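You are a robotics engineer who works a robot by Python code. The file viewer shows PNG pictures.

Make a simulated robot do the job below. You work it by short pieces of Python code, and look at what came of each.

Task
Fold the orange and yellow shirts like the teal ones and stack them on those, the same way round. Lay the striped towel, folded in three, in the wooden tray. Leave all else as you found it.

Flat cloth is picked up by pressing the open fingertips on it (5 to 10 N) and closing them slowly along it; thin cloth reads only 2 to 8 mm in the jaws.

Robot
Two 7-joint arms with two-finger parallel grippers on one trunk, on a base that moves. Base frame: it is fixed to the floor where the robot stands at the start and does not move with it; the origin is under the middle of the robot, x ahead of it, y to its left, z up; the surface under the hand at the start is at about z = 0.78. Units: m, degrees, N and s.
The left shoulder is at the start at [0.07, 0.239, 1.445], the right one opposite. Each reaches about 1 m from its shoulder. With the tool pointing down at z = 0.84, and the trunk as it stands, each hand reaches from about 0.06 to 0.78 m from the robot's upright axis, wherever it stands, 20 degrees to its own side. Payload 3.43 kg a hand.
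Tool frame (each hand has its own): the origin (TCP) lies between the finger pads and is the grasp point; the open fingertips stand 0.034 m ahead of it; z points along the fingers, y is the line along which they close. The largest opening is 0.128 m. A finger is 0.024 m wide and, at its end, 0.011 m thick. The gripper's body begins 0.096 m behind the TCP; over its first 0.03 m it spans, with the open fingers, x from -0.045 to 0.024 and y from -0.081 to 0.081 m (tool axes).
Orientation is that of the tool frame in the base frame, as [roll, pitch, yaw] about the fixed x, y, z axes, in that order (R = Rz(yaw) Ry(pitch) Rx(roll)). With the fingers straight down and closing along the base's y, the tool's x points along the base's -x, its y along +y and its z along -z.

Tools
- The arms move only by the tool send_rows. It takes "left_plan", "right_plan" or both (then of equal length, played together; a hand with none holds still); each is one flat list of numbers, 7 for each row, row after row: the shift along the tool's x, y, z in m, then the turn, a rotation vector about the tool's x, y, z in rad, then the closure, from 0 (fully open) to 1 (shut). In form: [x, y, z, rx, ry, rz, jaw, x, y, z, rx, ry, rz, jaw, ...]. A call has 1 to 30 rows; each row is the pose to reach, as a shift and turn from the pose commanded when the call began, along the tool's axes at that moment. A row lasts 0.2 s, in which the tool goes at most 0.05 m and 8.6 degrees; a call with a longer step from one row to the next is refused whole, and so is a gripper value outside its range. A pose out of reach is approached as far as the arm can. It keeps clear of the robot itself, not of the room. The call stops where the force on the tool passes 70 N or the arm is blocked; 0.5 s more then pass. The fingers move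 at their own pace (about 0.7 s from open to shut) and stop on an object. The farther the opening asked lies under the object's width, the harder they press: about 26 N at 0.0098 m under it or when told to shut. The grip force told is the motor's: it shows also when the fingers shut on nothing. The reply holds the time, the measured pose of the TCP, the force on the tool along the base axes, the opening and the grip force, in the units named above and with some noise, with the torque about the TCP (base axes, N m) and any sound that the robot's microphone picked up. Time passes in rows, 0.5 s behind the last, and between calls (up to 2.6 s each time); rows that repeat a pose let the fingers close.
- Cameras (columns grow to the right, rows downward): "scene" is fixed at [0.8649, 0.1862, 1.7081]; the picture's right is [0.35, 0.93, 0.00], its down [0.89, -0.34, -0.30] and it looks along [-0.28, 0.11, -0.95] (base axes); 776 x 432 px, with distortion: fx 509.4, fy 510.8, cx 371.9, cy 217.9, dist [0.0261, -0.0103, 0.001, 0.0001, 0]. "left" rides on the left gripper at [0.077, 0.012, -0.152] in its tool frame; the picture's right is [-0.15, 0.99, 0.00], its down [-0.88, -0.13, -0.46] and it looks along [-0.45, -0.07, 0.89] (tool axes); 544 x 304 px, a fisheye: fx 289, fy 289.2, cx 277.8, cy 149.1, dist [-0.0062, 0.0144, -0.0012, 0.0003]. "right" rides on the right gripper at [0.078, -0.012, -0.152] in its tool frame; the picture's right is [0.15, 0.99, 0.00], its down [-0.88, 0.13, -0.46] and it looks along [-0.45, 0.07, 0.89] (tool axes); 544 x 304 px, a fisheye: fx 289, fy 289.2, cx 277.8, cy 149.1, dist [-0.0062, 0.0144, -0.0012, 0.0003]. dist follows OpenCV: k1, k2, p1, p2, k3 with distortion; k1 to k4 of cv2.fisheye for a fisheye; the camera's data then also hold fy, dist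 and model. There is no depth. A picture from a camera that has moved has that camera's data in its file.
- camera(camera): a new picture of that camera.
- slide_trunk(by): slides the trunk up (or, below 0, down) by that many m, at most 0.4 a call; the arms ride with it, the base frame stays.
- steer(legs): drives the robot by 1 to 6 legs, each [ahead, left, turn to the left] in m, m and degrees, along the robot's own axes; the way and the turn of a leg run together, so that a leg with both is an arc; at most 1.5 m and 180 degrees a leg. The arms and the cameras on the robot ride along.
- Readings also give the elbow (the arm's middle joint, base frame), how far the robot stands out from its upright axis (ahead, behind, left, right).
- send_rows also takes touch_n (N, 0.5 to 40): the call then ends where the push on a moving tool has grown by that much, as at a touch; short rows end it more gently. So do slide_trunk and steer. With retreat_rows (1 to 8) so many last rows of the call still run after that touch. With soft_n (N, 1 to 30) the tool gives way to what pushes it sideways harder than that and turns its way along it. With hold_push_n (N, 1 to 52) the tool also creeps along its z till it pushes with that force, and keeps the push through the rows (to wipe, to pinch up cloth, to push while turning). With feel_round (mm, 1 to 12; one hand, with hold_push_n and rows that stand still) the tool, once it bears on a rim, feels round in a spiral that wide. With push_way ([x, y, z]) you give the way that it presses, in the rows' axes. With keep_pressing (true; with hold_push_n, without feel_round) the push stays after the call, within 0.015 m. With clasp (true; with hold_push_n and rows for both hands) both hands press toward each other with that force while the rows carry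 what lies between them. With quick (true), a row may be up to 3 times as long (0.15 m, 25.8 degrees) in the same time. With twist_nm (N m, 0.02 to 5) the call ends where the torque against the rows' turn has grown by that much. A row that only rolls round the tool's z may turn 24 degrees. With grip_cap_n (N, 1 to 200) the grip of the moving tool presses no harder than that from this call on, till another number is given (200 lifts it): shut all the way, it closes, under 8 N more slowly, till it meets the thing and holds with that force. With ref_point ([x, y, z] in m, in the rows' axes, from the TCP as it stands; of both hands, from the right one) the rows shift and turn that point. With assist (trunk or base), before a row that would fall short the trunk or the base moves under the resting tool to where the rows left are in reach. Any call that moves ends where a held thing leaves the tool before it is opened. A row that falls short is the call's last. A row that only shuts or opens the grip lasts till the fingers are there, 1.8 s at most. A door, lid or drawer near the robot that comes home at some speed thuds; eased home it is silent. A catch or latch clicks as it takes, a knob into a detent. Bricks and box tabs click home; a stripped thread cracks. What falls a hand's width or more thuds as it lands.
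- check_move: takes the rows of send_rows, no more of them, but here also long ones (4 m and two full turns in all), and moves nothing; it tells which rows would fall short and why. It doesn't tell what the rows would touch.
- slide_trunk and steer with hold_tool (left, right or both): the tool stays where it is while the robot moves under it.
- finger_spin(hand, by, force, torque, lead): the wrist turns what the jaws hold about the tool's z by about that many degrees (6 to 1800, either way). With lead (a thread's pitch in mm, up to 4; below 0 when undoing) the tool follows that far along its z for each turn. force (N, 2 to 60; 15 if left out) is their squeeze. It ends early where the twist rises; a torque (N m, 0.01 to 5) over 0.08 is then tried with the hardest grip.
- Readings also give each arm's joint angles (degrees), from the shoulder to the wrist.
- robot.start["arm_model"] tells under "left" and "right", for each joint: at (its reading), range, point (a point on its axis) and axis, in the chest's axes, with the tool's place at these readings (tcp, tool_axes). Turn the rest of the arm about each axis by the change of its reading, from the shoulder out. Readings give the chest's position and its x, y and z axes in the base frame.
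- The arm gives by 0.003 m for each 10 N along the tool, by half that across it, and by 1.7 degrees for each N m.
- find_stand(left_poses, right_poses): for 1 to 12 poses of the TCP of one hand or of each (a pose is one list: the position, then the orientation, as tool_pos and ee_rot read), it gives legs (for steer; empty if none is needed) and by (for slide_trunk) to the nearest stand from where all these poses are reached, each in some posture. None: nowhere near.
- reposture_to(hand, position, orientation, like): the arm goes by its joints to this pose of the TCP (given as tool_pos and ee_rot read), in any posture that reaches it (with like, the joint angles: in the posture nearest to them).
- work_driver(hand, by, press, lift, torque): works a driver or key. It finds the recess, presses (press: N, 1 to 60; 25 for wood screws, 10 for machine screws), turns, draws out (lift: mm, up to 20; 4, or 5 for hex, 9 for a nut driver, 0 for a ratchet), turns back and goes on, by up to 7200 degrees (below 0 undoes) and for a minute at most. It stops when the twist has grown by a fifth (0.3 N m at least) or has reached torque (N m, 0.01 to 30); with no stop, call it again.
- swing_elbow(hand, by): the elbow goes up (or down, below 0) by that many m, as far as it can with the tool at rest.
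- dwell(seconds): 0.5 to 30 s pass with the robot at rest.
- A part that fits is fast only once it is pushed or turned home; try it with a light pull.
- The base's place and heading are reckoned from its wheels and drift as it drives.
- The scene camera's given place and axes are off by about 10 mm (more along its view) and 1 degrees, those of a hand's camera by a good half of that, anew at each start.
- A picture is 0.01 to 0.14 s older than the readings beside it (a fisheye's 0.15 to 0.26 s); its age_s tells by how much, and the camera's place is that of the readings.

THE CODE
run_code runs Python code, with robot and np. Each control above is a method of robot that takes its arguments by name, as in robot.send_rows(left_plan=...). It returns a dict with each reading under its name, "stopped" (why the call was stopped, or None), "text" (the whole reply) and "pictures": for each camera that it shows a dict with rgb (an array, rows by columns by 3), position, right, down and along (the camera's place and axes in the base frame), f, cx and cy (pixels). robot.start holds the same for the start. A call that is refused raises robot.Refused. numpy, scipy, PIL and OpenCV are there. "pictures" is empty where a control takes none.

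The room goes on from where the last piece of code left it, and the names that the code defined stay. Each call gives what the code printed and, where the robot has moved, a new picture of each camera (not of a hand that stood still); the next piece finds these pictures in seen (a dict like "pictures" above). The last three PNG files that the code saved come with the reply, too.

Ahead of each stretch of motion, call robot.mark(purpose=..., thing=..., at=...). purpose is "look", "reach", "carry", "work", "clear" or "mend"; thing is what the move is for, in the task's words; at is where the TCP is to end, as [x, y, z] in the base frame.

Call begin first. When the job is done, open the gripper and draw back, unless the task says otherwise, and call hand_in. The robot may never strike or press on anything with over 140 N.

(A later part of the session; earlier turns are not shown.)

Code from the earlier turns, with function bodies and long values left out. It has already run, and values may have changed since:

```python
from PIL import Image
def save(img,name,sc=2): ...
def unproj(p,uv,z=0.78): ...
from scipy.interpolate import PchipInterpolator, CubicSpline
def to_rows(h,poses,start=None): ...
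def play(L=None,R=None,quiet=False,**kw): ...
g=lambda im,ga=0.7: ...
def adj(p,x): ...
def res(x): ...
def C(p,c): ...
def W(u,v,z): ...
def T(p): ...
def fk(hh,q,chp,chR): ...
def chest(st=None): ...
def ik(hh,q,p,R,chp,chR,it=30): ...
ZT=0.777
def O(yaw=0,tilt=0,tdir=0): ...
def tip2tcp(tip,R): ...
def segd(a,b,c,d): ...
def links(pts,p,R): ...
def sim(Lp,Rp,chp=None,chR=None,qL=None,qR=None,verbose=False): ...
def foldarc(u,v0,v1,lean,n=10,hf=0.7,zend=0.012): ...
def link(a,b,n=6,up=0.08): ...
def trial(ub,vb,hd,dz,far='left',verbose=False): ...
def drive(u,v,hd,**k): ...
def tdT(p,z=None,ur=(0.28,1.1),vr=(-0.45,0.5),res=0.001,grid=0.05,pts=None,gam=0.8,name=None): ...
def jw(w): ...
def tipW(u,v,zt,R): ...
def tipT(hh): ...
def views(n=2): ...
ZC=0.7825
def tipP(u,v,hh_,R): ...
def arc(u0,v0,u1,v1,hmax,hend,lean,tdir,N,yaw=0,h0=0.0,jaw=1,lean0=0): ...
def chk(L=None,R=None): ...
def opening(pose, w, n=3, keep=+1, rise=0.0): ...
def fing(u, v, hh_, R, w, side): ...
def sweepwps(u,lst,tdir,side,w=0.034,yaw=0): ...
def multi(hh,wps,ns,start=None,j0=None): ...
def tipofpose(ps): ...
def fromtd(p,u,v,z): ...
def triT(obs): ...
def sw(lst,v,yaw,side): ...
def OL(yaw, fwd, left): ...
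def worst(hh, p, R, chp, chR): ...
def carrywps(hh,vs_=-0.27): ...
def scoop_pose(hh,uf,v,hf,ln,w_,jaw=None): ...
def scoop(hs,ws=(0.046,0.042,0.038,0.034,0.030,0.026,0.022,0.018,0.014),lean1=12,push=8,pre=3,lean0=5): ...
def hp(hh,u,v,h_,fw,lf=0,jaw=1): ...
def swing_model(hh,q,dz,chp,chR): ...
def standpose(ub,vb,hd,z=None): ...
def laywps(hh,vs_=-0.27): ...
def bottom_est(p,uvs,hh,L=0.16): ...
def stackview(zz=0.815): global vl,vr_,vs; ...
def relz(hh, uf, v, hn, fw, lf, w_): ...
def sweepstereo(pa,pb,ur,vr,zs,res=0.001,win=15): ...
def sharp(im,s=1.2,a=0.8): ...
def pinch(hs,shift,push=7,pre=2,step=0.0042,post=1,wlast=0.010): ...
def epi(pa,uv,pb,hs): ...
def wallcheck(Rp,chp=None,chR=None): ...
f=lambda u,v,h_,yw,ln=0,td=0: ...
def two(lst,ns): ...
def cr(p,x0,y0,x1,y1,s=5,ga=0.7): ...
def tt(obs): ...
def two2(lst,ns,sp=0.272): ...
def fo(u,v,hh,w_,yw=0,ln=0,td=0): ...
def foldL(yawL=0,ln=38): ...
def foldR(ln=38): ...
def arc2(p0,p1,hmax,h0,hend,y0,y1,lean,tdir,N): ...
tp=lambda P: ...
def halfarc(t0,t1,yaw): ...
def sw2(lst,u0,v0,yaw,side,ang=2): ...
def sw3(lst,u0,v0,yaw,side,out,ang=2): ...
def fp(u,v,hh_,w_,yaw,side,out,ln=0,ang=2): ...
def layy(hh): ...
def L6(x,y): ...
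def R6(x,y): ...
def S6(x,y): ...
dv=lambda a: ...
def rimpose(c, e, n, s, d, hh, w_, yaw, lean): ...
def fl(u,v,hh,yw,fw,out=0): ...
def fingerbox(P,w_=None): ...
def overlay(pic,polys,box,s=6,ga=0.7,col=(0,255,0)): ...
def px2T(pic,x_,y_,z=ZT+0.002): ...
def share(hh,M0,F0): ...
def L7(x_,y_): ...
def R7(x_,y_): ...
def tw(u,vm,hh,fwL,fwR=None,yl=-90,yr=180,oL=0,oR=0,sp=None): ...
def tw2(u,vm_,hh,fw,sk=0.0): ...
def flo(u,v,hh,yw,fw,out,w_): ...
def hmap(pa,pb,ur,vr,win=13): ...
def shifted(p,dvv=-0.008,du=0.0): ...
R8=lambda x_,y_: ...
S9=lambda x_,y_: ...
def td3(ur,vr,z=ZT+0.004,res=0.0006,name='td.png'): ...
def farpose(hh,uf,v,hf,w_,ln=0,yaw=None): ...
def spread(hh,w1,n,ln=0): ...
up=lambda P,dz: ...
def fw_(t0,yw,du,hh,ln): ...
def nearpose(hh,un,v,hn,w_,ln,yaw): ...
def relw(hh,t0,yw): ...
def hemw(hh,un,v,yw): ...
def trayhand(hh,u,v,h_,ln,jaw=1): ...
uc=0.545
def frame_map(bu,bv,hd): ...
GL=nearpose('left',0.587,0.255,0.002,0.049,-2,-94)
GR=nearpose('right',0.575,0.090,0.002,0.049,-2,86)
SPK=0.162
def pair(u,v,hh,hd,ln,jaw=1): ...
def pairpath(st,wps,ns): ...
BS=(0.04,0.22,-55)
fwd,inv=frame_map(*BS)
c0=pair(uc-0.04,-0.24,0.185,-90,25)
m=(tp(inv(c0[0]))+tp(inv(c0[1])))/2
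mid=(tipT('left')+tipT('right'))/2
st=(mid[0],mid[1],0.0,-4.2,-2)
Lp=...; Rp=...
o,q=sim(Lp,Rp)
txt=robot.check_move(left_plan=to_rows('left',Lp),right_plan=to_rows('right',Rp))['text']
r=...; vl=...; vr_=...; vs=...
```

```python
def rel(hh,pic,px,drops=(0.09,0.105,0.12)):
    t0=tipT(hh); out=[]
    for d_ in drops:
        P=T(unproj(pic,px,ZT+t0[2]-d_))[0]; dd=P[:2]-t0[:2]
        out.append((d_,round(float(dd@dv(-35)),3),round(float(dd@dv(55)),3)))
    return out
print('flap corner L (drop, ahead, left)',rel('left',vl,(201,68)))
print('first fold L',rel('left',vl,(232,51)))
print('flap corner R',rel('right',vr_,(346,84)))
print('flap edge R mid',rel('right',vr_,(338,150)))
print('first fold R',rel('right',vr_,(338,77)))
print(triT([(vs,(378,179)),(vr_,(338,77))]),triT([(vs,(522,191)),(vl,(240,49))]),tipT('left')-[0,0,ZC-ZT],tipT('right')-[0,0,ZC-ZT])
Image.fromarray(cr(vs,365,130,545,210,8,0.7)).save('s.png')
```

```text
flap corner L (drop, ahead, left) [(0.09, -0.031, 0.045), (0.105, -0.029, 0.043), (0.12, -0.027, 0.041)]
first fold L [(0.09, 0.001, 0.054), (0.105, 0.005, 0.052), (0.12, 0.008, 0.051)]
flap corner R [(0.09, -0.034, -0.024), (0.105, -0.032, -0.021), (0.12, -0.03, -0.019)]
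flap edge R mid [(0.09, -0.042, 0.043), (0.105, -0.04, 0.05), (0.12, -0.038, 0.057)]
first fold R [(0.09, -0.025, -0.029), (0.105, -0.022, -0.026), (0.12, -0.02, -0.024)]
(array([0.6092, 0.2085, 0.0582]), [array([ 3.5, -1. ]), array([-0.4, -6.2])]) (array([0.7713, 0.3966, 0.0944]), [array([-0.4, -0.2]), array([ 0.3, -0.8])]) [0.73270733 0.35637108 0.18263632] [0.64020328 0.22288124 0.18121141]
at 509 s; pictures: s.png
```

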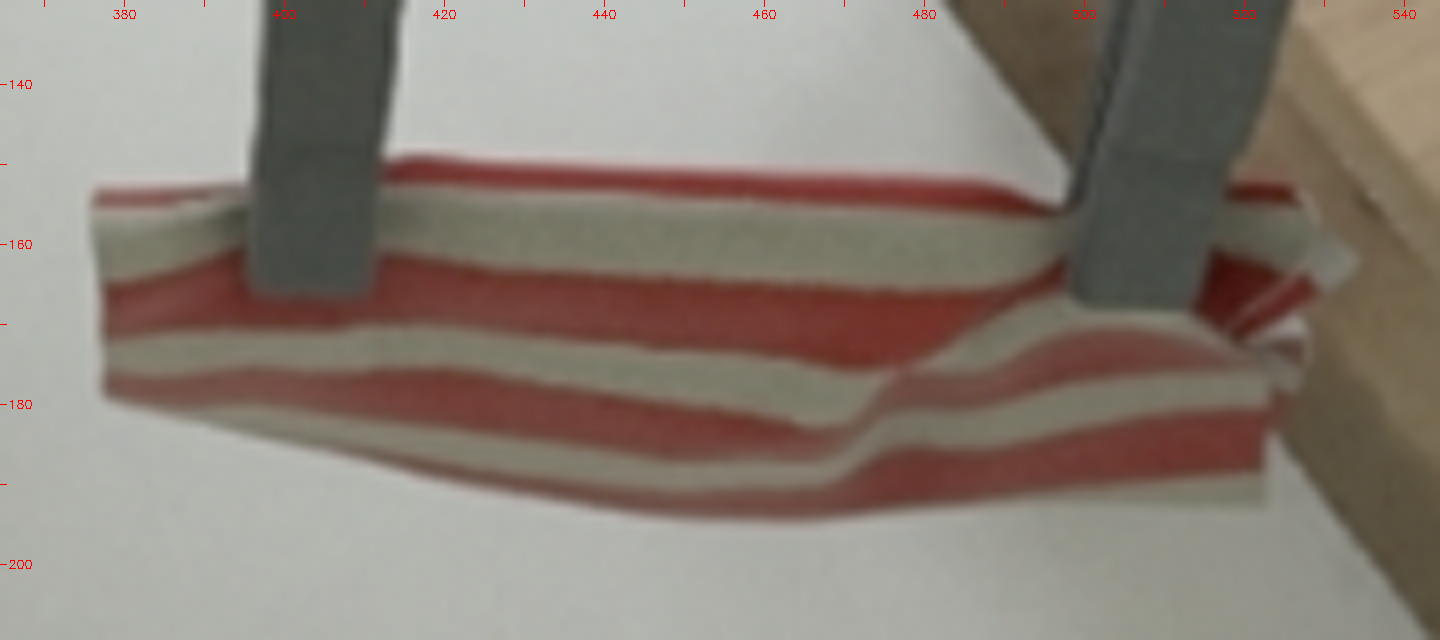

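```python
tgt=pair(uc,-0.365,0.16,-90,40)
robot.mark(purpose='carry',thing='striped towel',at=list(map(float,tgt[1][0])))
r=drive(*BS); print(T(r['right_elbow']),tipT('left'),tipT('right'))
mid=(tipT('left')+tipT('right'))/2; dd=tipT('left')-tipT('right'); hd0=np.degrees(np.arctan2(dd[1],dd[0]))-90; print(mid,hd0)
if not r['stopped']:
    Lp,Rp=pairpath((mid[0],mid[1],mid[2]-(ZC-ZT),hd0,25),[((mid[0]+uc)/2,-0.30,0.178,-90,33),(uc,-0.365,0.16,-90,40)],[3,4])
    o,q=sim(Lp,Rp); wc=wallcheck(Rp).min(); print(o,np.round(q['left']),np.round(q['right']),wc)
    txt=robot.check_move(left_plan=to_rows('left',Lp),right_plan=to_rows('right',Rp))['text']; print(txt)
    if 'every row is in reach' in txt and wc>-0.345:
        r=play(Lp,Rp); print(T(r['right_elbow']))
vs,vl,vr_=views(5)
Image.fromarray(cr(vs,0,150,260,432,4,0.7)).save('s.png')
save(g(vl['rgb'],0.7),'l.png',2); save(g(vr_['rgb'],0.7),'r.png',2)
```

```text
t=512.3 stop=None
 L p=[0.6248, -0.0967, 0.9954] rot=[155.2, -0.3, 12.3] F=[-0.4, 0.2, -0.4] w=0.0036 g=25.7 q=[81.3, 42.7, -104.0, 100.1, 65.6, -49.9, -57.8] el=[0.638, 0.319, 1.324]
 R p=[0.4662, -0.1307, 0.9946] rot=[-154.9, -0.4, -168.1] F=[1.8, -0.4, 0.7] w=0.0119 g=23.2 q=[69.6, 1.6, -91.8, 91.9, 48.8, -103.2, 33.7] el=[0.1941, -0.258, 1.232]
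base [0.0418 0.2221 0.    ] -54.599999999999994 [0.7, 0.3, 0.59, 0.3]
[ 0.1397832  -0.29103173  1.232     ] [ 0.59415052 -0.23150897  0.18753599] [ 0.43148849 -0.23394067  0.18681141]
[ 0.51281951 -0.23272482  0.1871737 ] -89.14352548687647
{'eL': 0.0, 'eR': 0.0, 'gap': 0.062, 'wall': 0.049, 'back': 0.316, 'lim': 13.175, 'body': 0.322} [  74.   32. -100.   76.   67.  -30.  -70.] [ 70.  -0. -98.  73.  36. -94.  25.] -0.3
every row is in reach
t=515.0 stop=None
 L p=[0.6796, -0.2145, 0.9686] rot=[140.1, -0.2, 11.5] F=[0.5, 1.1, 0.1] w=0.0036 g=25.9 q=[74.5, 32.5, -99.9, 77.5, 64.3, -31.3, -66.6] el=[0.617, 0.25, 1.276]
 R p=[0.5212, -0.2455, 0.9686] rot=[-139.9, -0.1, -168.6] F=[3.3, -1.0, 2.7] w=0.0119 g=23.0 q=[71.3, 0.3, -99.4, 74.7, 37.5, -94.0, 26.7] el=[0.202, -0.253, 1.24]
[ 0.14850979 -0.28767663  1.24      ]
at 515 s; pictures: scene, right, left, s.png, l.png, r.png
```

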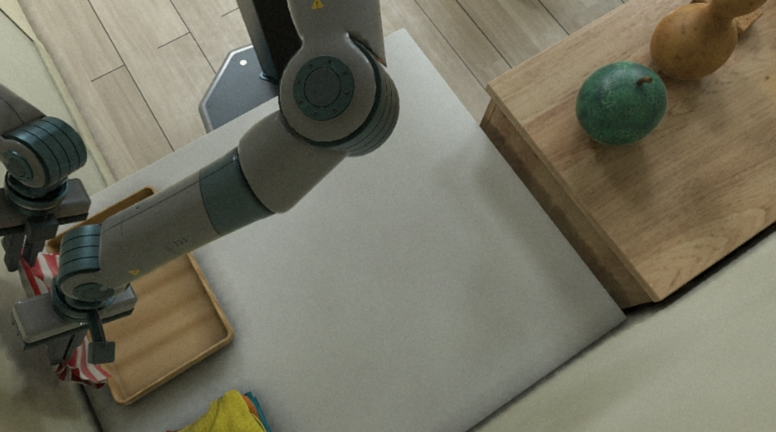

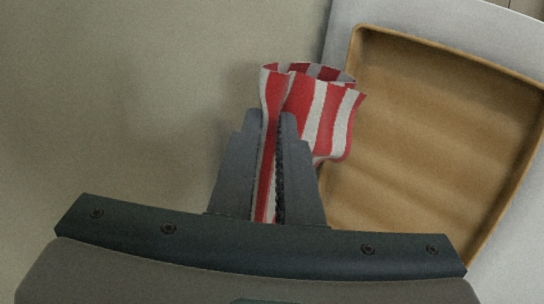

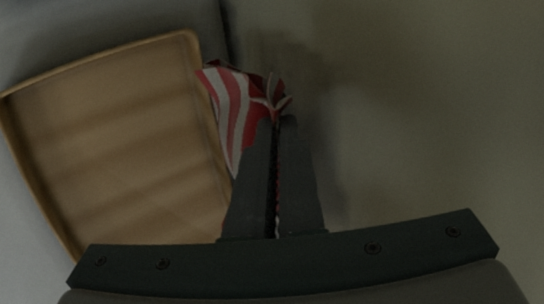

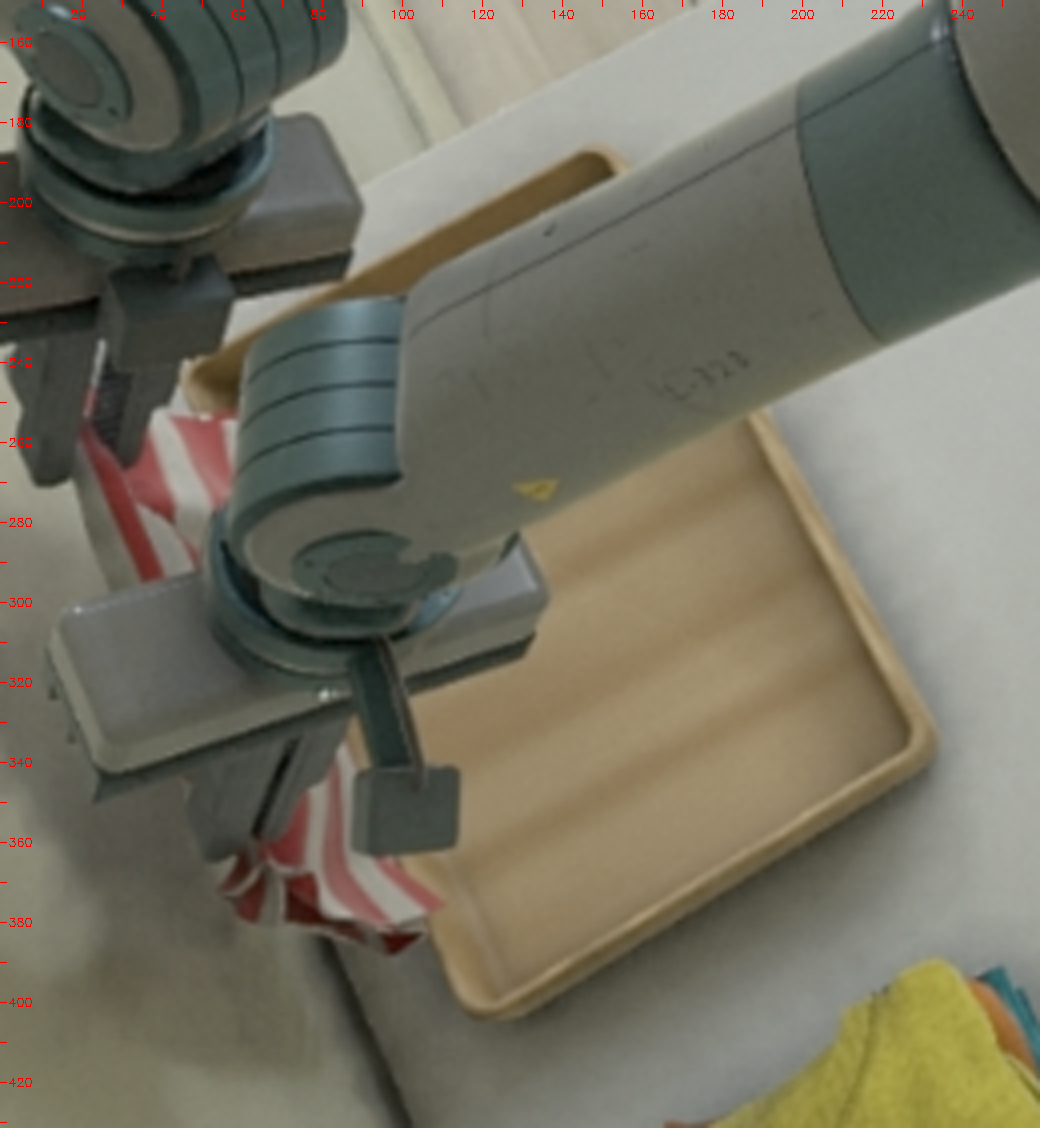

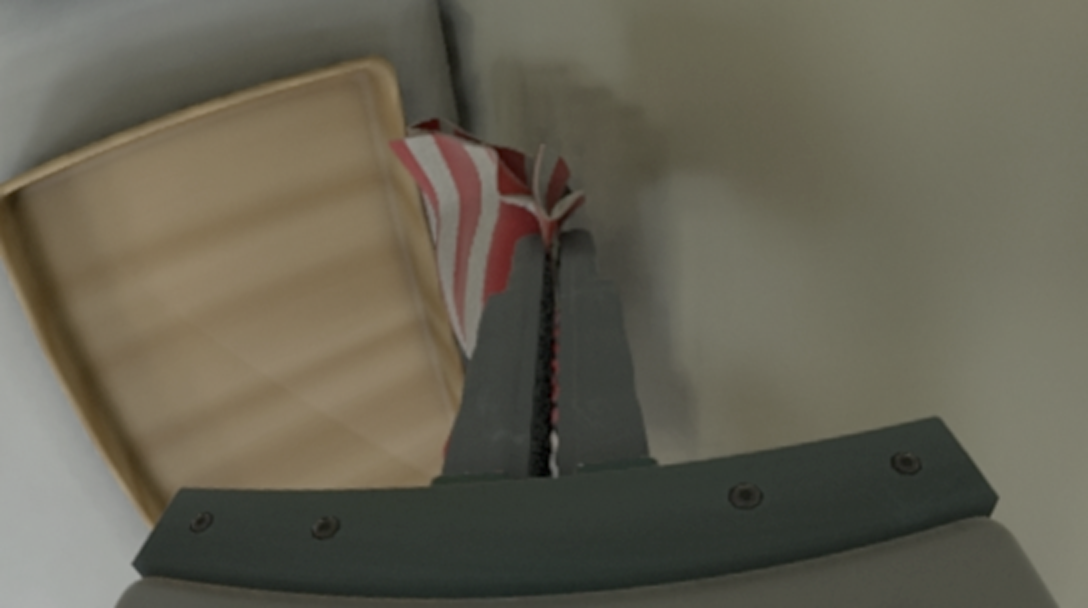

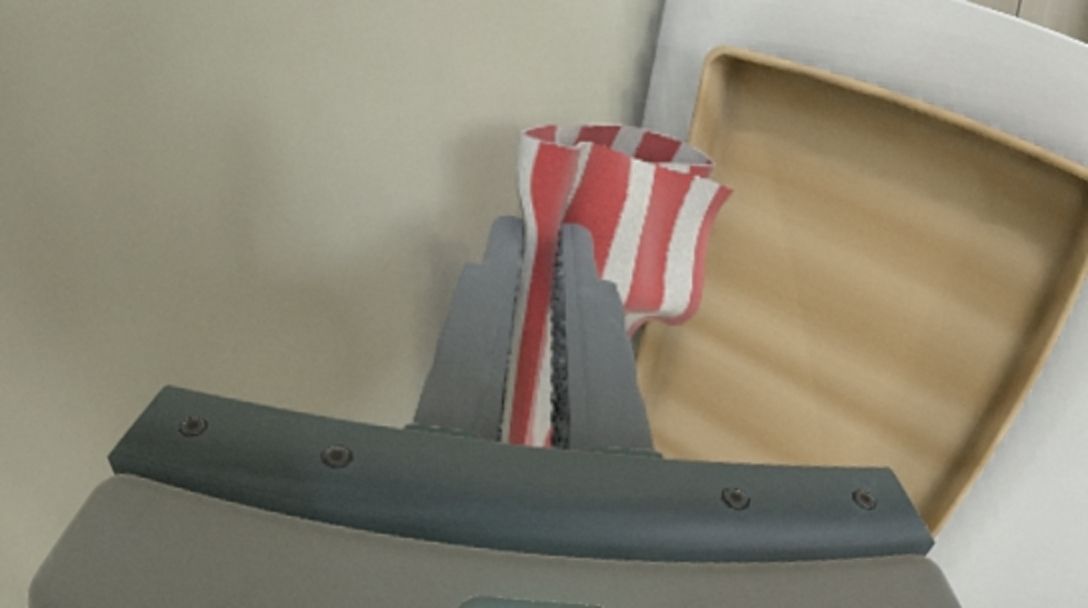

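```python
vs,vl,vr_=views(8)
print('flap corner',triT([(vs,(110.5,375)),(vl,(195,71))]),triT([(shifted(vs,-0.005),(110.5,375)),(vl,(195,71))]))
print('first fold',triT([(vs,(97,387)),(vl,(218,60))]))
print('rim far-right',triT([(vs,(119.5,402)),(vl,(191,30.5))]),'far-left',triT([(vs,(229,336)),(vl,(1,97))]))
print('rim near-right',triT([(vs,(47,243)),(vr_,(357,25))]))
z=ZT+0.035
a=tdT(vl,z,(0.34,0.76),(-0.44,-0.13),0.0006,0.02,gam=0.6); b=tdT(vs,z,(0.34,0.76),(-0.44,-0.13),0.0006,0.02); c=tdT(vr_,z,(0.34,0.76),(-0.44,-0.13),0.0006,0.02)
Image.fromarray(np.hstack([a,b,c])).save('td.png')
def rel2(hh,pic,px,drops=(0.09,0.105,0.12)):
    t0=tipT(hh); return [(d_,(T(unproj(pic,px,ZT+t0[2]-d_))[0][:2]).round(3).tolist()) for d_ in drops]
for nm,hh,pic,px in [('C','left',vl,(195,71)),('mid L','left',vl,(220,115)),('D','right',vr_,(367,95)),('mid R','right',vr_,(347,158)),('fold R','right',vr_,(357,82))]: print(nm,rel2(hh,pic,px))
print(tipT('left'),tipT('right'))
```

```text
flap corner (array([ 0.6673, -0.3511,  0.0657]), [array([-0.9,  0.5]), array([-1.4,  0.5])]) (array([ 0.6676, -0.3531,  0.0669]), [array([ 0.5, -0.3]), array([ 1. , -0.4])])
first fold (array([ 0.6717, -0.3772,  0.0642]), [array([-1. ,  0.1]), array([-1.4, -0.3])])
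rim far-right (array([ 0.7046, -0.3729,  0.024 ]), [array([-0.9,  0.5]), array([-1.3,  0.3])]) far-left (array([ 0.7036, -0.1704,  0.0094]), [array([-0. ,  0.1]), array([-0. ,  0.2])])
rim near-right (array([ 0.3804, -0.3746,  0.0227]), [array([-1.6,  0.4]), array([2.2, 0.6])])
C [(0.09, [0.668, -0.351]), (0.105, [0.666, -0.357]), (0.12, [0.664, -0.363])]
mid L [(0.09, [0.62, -0.366]), (0.105, [0.615, -0.373]), (0.12, [0.61, -0.38])]
D [(0.09, [0.44, -0.331]), (0.105, [0.443, -0.337]), (0.12, [0.447, -0.342])]
mid R [(0.09, [0.506, -0.334]), (0.105, [0.513, -0.34]), (0.12, [0.521, -0.345])]
fold R [(0.09, [0.431, -0.344]), (0.105, [0.434, -0.35]), (0.12, [0.437, -0.356])]
[ 0.62456245 -0.36531568  0.16551654] [ 0.46298441 -0.36476828  0.16559271]
at 515 s; pictures: td.png
```

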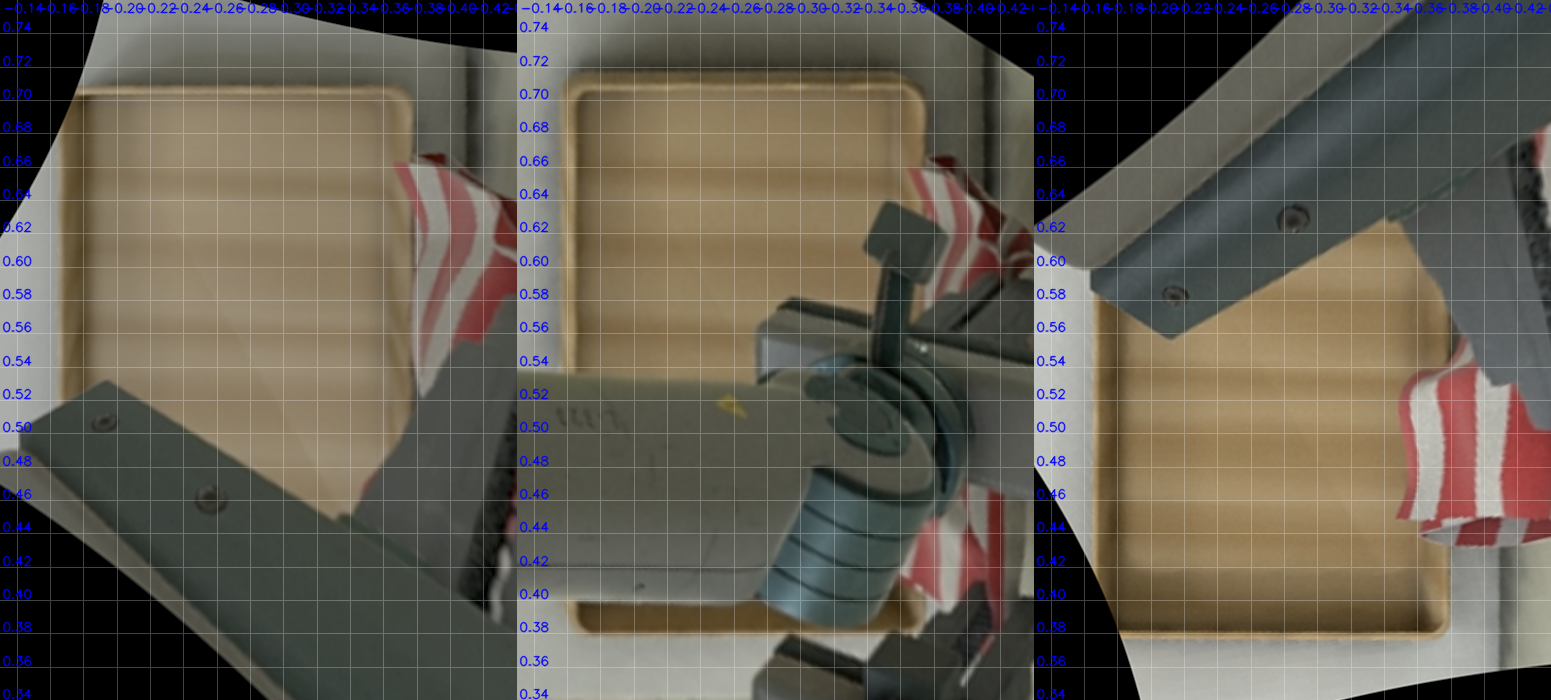

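```python
uc=0.539
mid=(tipT('left')+tipT('right'))/2
Lp,Rp=pairpath((mid[0],mid[1],mid[2]-(ZC-ZT),-90,40),[(uc,-0.368,0.122,-90,42),(uc,-0.325,0.101,-90,42),(uc,-0.28,0.069,-90,42),(uc,-0.245,0.040,-90,42),(uc,-0.222,0.021,-90,42)],[3,3,3,3,3])
o,q=sim(Lp,Rp); wc=wallcheck(Rp).min(); print(o,np.round(q['left']),np.round(q['right']),wc)
txt=robot.check_move(left_plan=to_rows('left',Lp),right_plan=to_rows('right',Rp))['text']; print(txt)
if 'every row is in reach' in txt and wc>-0.345:
    robot.mark(purpose='carry',thing='striped towel',at=list(map(float,Rp[-1][0])))
    r=play(Lp,Rp); print(T(r['right_elbow']))
    vs,vl,vr_=views(8)
    z=ZT+0.016
    a=tdT(vl,z,(0.34,0.76),(-0.42,-0.13),0.0006,0.02,gam=0.6); b=tdT(vs,z,(0.34,0.76),(-0.42,-0.13),0.0006,0.02); c=tdT(vr_,z,(0.34,0.76),(-0.42,-0.13),0.0006,0.02)
    Image.fromarray(np.hstack([a,b,c])).save('td.png')
    Image.fromarray(cr(vl,200,20,420,220,5,0.55)).save('l.png'); Image.fromarray(cr(vr_,120,20,340,220,5,0.7)).save('r.png')
```

```text
{'eL': 0.0, 'eR': 0.0, 'gap': 0.062, 'wall': 0.046, 'back': 0.333, 'lim': 10.803, 'body': 0.245} [ 54.  44. -94.  84.  39. -21. -57.] [  56.  -12. -108.   64.   28.  -93.   38.] -0.286
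every row is in reach
t=518.6 stop=None
 L p=[0.6472, -0.0742, 0.8285] rot=[137.8, 0.1, 11.0] F=[-0.3, 0.6, 0.6] w=0.0036 g=26.2 q=[53.2, 44.0, -92.6, 85.2, 38.5, -21.1, -57.1] el=[0.593, 0.37, 1.183]
 R p=[0.4885, -0.1058, 0.8293] rot=[-138.0, -0.1, -168.7] F=[3.2, -1.7, 2.2] w=0.0119 g=22.8 q=[56.2, -11.7, -107.8, 65.1, 28.0, -93.9, 38.5] el=[0.213, -0.144, 1.144]
[ 0.18065468 -0.18294504  1.144     ]
at 519 s; pictures: scene, right, left, td.png, l.png, r.png
```

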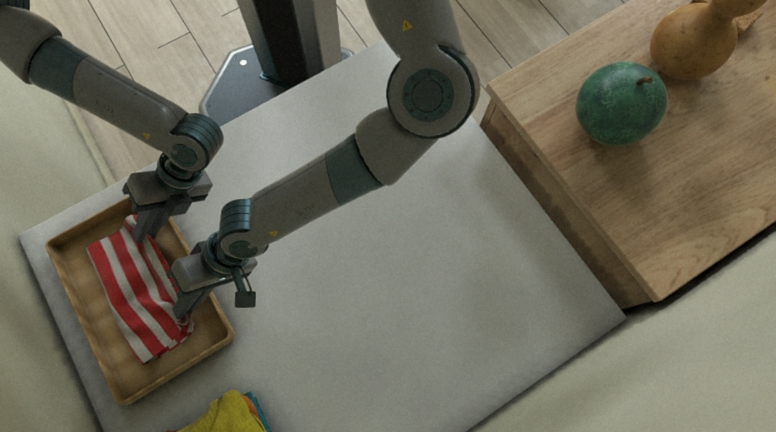

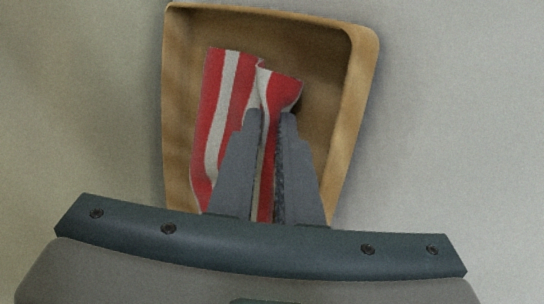

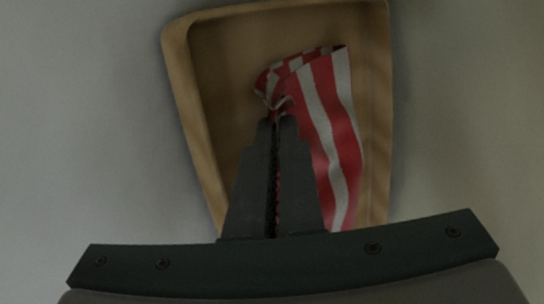

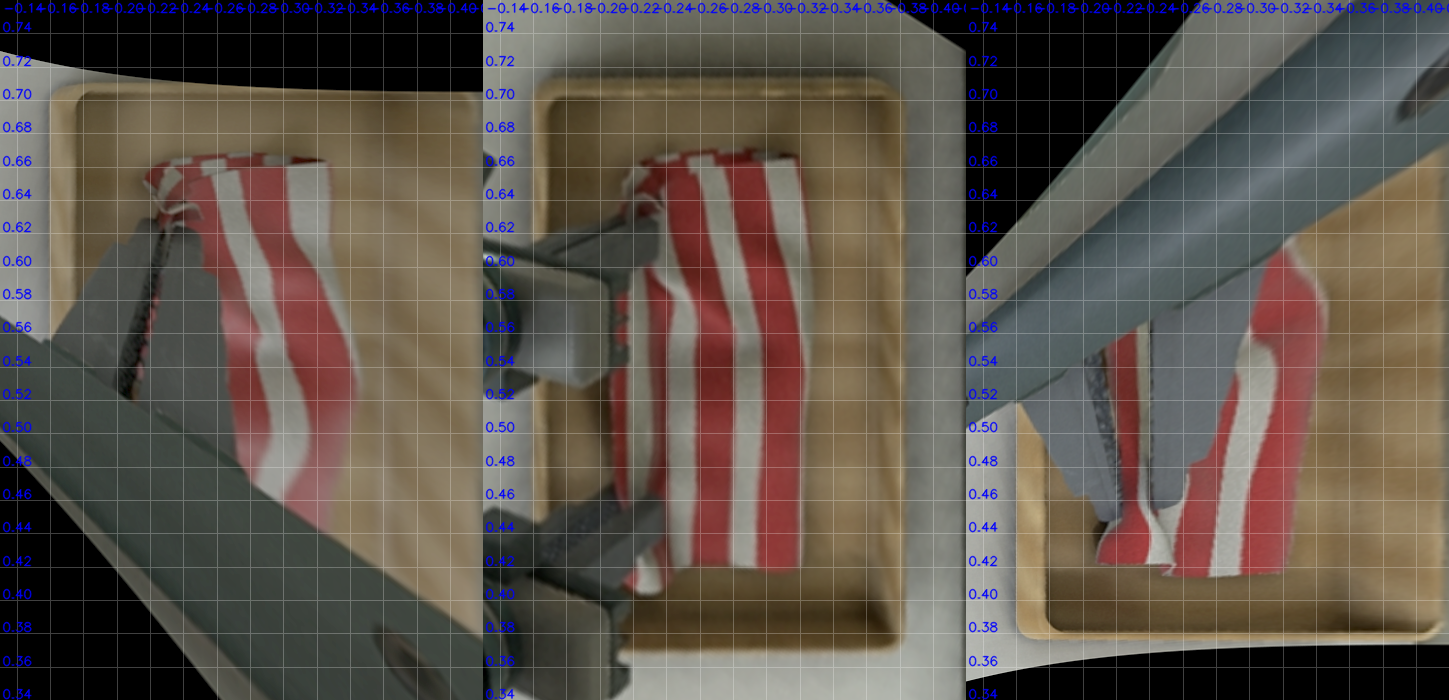

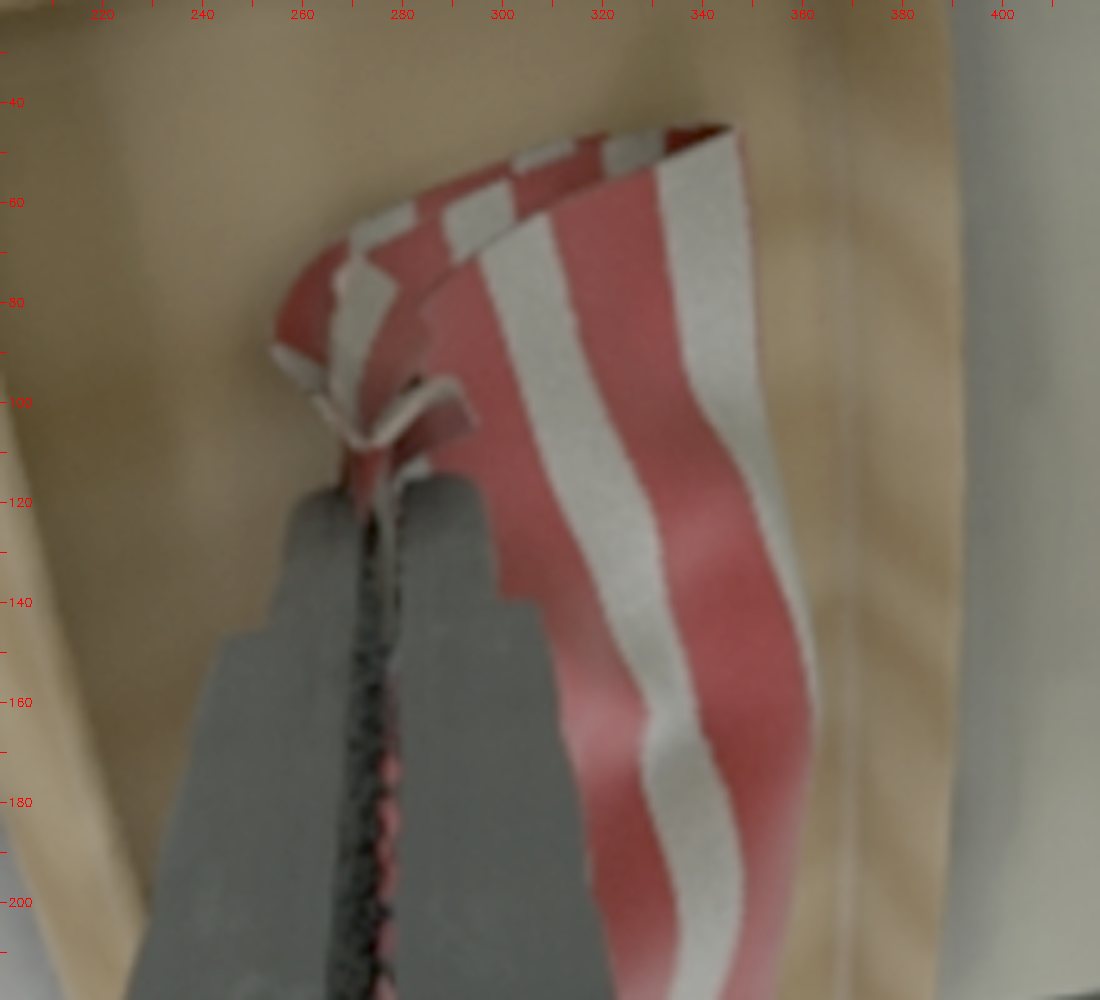

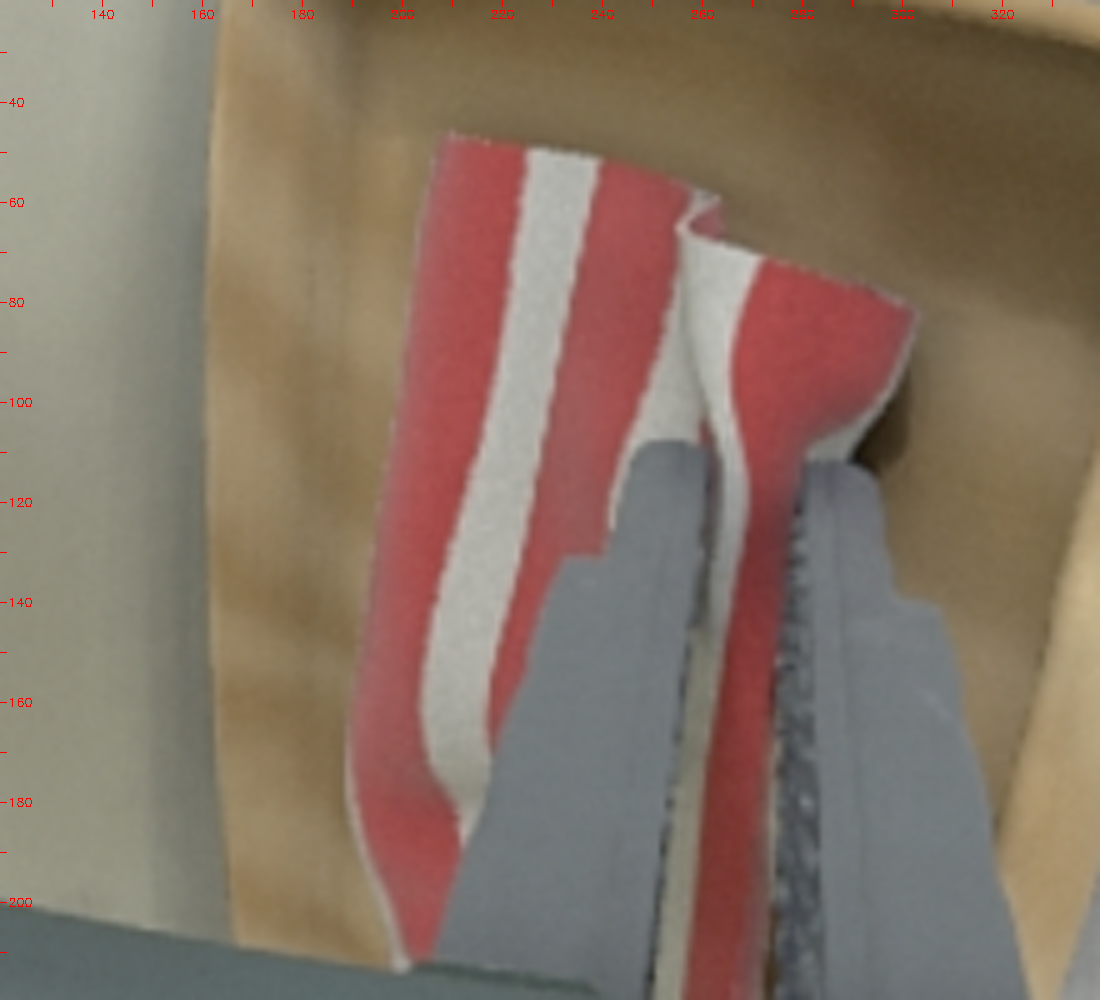

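```python
Image.fromarray(cr(vs,75,200,205,375,6,0.7)).save('s.png')
L5=lambda x_,y_:(200+x_/5-0.5,20+y_/5-0.5); R5=lambda x_,y_:(120+x_/5-0.5,20+y_/5-0.5)
zs=np.arange(ZT,ZT+0.06,0.002)
hmap(vs,vl,(0.44,0.69),(-0.35,-0.22),win=11)
hmap(vs,vr_,(0.40,0.60),(-0.35,-0.22),win=11)
print(T(vl['position']),T(vr_['position']))
```

```text
-220 -230 -240 -250 -260 -270 -280 -290 -300 -310 -320 -330 -340
0.690   13    .    .    .    .   27   19   15   11    .    .   23   21
0.680   13    1    .    .    .    .    9    9    .    .    .    .    .
0.670    .    .    .    .    .    .    .    .    .    .    .   17    .
0.660    .    .    .    .    .    .    .    .    .    .    .    .   13
0.650    .    .    .   53    7    7    7   13   13   19   17   17    .
0.640   53    .    .    .    7    7    7    7   11   11   17   17   49
0.630    .    .    .    .    9    9    9    9   11   11   15   15   13
0.620    .    .    .    .   11    9   11   11   11   11   13   13   13
0.610    .    .    .    .   11   11   13   15   13    .   15   15    .
0.600    .    .    .    .   13   13   15   17   19   21   39   17    .
0.590    .    .    .    .    .   15   15   15    .   21   21    .    .
0.580    .    .    .    .    .   17   15   15   15   25   25    .    .
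0.570    .    .    .    .    .    .   19   15   15   27   27    .    .
0.560    .    .    .    .    .    .   17   15   15   29   29    .    .
0.550    .    .    .    .    .   15   15   17   19   29   29    .    .
0.540    .    .    .    .    .   17   19   25   25    .    .    .    .
0.530    .    .    .    .    .   23   23   27   27    .    .    .    .
0.520    .    .    .    .    .   25   25   29   29    .    .    .    .
0.510    .    .    .    .    .    .   23   27   27    .    .    .    .
0.500    .    .    .    .    .    .    .   25    .    .    .    .    .
0.490    .    .    .    .    .    .    .    .    .    .    .    .    .
0.480    .    .    .    .    .    .   -1    .    .    .    .    .    .
0.470    .    .    .    .    .    .    .    .    .    .    .    .    .
0.460    .    .    .    .    .    .    .    .    .    .    .    .    .
0.450    .    .    .    .    .    .    .    .    .    .    .    .    .
      -220 -230 -240 -250 -260 -270 -280 -290 -300 -310 -320 -330 -340
0.600   49    .    .   51    .    .    .    .    .    .    .    .    .
0.590   49    .    .    .    .    .    .    .    .    .    .    .    .
0.580    .    .    .    .    .    .    .    .    .    .    .    .    .
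0.570    .    .    .    .    .    .    .    .    .    .    .    .    .
0.560    .    .   -5    .    .    .    .    .   17   27    .    .    .
0.550    .    .   -3    .    .    .    .    .    .    .   29    .    .
0.540    .    .   -3    .    .    .    .    .    .    .    .    .    .
0.530    .    .   -1    .    .   25   25   51   27    .    .    .    .
0.520    .    .   -1    .    .   25   25   29   29    .    .    .    .
0.510    .    .   -1    .    .   25   25   29   29    .    .    .    .
0.500    .    .    .    .    .   23   23   27   27    .    .    .    .
0.490    .    .    .    .    .   21   21   23   25    .    .   39    .
0.480    .    .    .    .    .   19   17   21   21    .    .    .    .
0.470   -1   -5   -5    .    .   17   17   17   17    .    .    .    .
0.460    .    .    .    .   19   15   15   15   15    .    .    .    .
0.450    .    .    .    .   15   15   13   15   15    .    .    .   33
0.440    .    .    7    .   11   13   13   13   13    .    .    .    .
0.430   35    .    .    .    9   11   11   13   13    .   51    .    .
0.420   35    .    .    .    .    .    .    5    .    .    .    .    .
0.410   33    .    .    .    .    .    .    5    .   53   49    .    .
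[ 0.70068947 -0.10552883  0.95083771] [ 0.37901748 -0.0974603   0.95330433]
at 519 s; pictures: s.png
```

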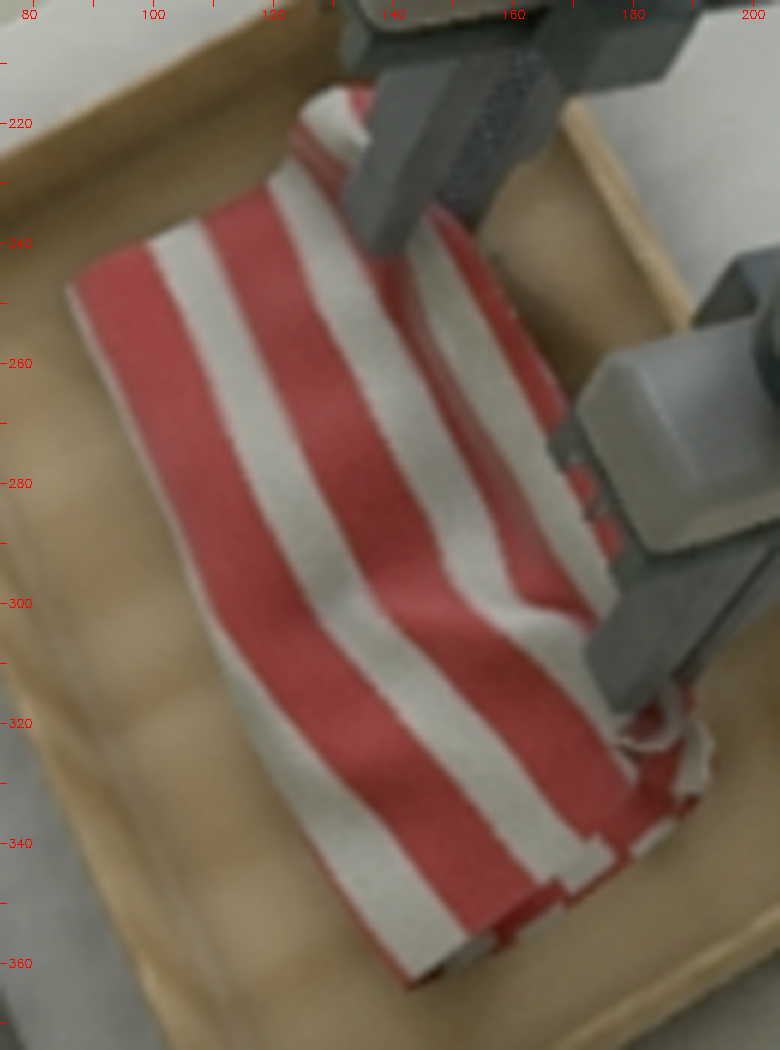

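```python
chp,chR=chest(); mid=(tipT('left')+tipT('right'))/2
st=(mid[0],mid[1],mid[2]-(ZC-ZT),-90,42)
up_w=[(uc,-0.205,0.075,-90,34),(uc,-0.180,0.142,-90,18)]
L0,R0=pairpath(st,up_w,[3,4]); o,q=sim(L0,R0); print(o,np.round(q['left']),np.round(q['right']),wallcheck(R0).min())
for dz in (-0.08,-0.12,-0.16):
  for le in (8,2,-4):
    dn=[(uc,-0.21,0.115,-90,14),(uc,-0.25,0.082,-90,(14+le)/2),(uc,-0.287,0.043,-90,le+1),(uc,-0.308,0.014,-90,le),(uc,-0.33,0.02,-90,le+6)]
    L1,R1=pairpath(up_w[-1],dn,[3,3,3,3,2]); cp=chp+[0,0,dz]
    o1,q1=sim([L0[-1]]*3+L1,[R0[-1]]*3+R1,cp,chR,q['left'],q['right']); print(dz,le,o1,np.round(q1['left']),np.round(q1['right']),wallcheck(R1,cp,chR).min())
```

```text
{'eL': 0.0, 'eR': 0.0, 'gap': 0.062, 'wall': 0.115, 'back': 0.309, 'lim': 12.201, 'body': 0.256} [  77.   45. -103.   96.   71.  -53.  -68.] [ 65.  -3. -90.  84.  49. -99.  32.] -0.271
-0.08 8 {'eL': 0.0, 'eR': 0.0, 'gap': 0.062, 'wall': 0.051, 'back': 0.302, 'lim': 9.402, 'body': 0.311} [  74.   21. -100.   58.   85.  -55.  -86.] [ 63.   3. -83.  65.  50. -86.   9.] -0.308
-0.08 2 {'eL': 0.0, 'eR': 0.0, 'gap': 0.062, 'wall': 0.034, 'back': 0.302, 'lim': 9.402, 'body': 0.311} [  75.   16. -100.   49.   88.  -62.  -91.] [ 63.   3. -80.  62.  54. -85.   4.] -0.313
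-0.08 -4 {'eL': 0.0, 'eR': 0.0, 'gap': 0.056, 'wall': 0.018, 'back': 0.302, 'lim': 9.402, 'body': 0.311} [  75.    9. -101.   37.   92.  -68.  -97.] [ 63.   3. -77.  57.  59. -85.  -1.] -0.315
-0.12 8 {'eL': 0.0, 'eR': 0.0, 'gap': 0.062, 'wall': 0.051, 'back': 0.3, 'lim': 7.034, 'body': 0.314} [  78.   22. -100.   62.   85.  -58.  -84.] [ 64.   3. -79.  69.  49. -92.   9.] -0.316
-0.12 2 {'eL': 0.0, 'eR': 0.0, 'gap': 0.062, 'wall': 0.034, 'back': 0.3, 'lim': 7.034, 'body': 0.314} [  78.   18. -100.   54.   89.  -64.  -88.] [ 64.   4. -75.  66.  53. -91.   5.] -0.321
-0.12 -4 {'eL': 0.0, 'eR': 0.0, 'gap': 0.059, 'wall': 0.018, 'back': 0.3, 'lim': 7.034, 'body': 0.314} [  79.   12. -101.   44.   92.  -71.  -93.] [ 64.   3. -72.  62.  58. -91.  -0.] -0.323
-0.16 8 {'eL': 0.0, 'eR': 0.0, 'gap': 0.062, 'wall': 0.051, 'back': 0.299, 'lim': 5.713, 'body': 0.32} [ 81.  24. -99.  65.  86. -61. -82.] [ 66.   4. -75.  73.  49. -97.   9.] -0.323
-0.16 2 {'eL': 0.0, 'eR': 0.0, 'gap': 0.062, 'wall': 0.034, 'back': 0.299, 'lim': 5.713, 'body': 0.32} [  82.   19. -100.   58.   89.  -67.  -86.] [ 66.   4. -72.  69.  53. -96.   5.] -0.327
-0.16 -4 {'eL': 0.0, 'eR': 0.0, 'gap': 0.061, 'wall': 0.018, 'back': 0.299, 'lim': 5.713, 'body': 0.32} [  82.   14. -101.   48.   93.  -73.  -91.] [ 65.   4. -69.  65.  57. -96.   1.] -0.329
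at 519 s; pictures: none, as the robot has not moved
```

```python
dn=[(uc,-0.21,0.115,-90,14),(uc,-0.25,0.082,-90,9),(uc,-0.287,0.043,-90,5),(uc,-0.305,0.014,-90,3),(uc,-0.33,0.02,-90,9)]
L1,R1=pairpath(up_w[-1],dn,[3,3,3,3,2])
o,q=sim(L0+L1,R0+R1); print(o,np.round(q['left']),np.round(q['right']),wallcheck(R0+R1).min())
txt=robot.check_move(left_plan=to_rows('left',L0+L1),right_plan=to_rows('right',R0+R1))['text']; print(txt)
if 'every row is in reach' in txt:
    robot.mark(purpose='mend',thing='striped towel',at=list(map(float,R0[-1][0])))
    r=play(L0,R0); print(T(r['right_elbow']))
    vs,vl,vr_=views(6)
    Image.fromarray(cr(vs,60,150,290,420,4,0.7)).save('s.png')
    Image.fromarray(np.hstack([cr(vl,150,10,370,230,4,0.55),cr(vr_,190,10,410,230,4)])).save('l.png')
```

```text
{'eL': 0.0, 'eR': 0.0, 'gap': 0.056, 'wall': 0.037, 'back': 0.309, 'lim': 12.201, 'body': 0.256} [  68.   10.  -99.   35.   89.  -56. -100.] [ 60.  -1. -86.  51.  55. -75.   2.] -0.29
every row is in reach
t=520.6 stop=None
 L p=[0.6412, -0.0439, 0.9571] rot=[161.9, 0.0, 11.4] F=[-0.1, 0.4, -0.9] w=0.0036 g=26.0 q=[77.6, 45.8, -102.7, 98.0, 69.9, -53.2, -66.4] el=[0.636, 0.345, 1.306]
 R p=[0.4825, -0.0764, 0.9567] rot=[-162.3, 0.1, -168.6] F=[1.8, -0.7, 1.1] w=0.0119 g=22.8 q=[64.0, -2.9, -88.7, 85.4, 48.7, -99.9, 32.1] el=[0.203, -0.221, 1.196]
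[ 0.15576068 -0.25649291  1.196     ]
at 521 s; pictures: scene, right, left, s.png, l.png
```

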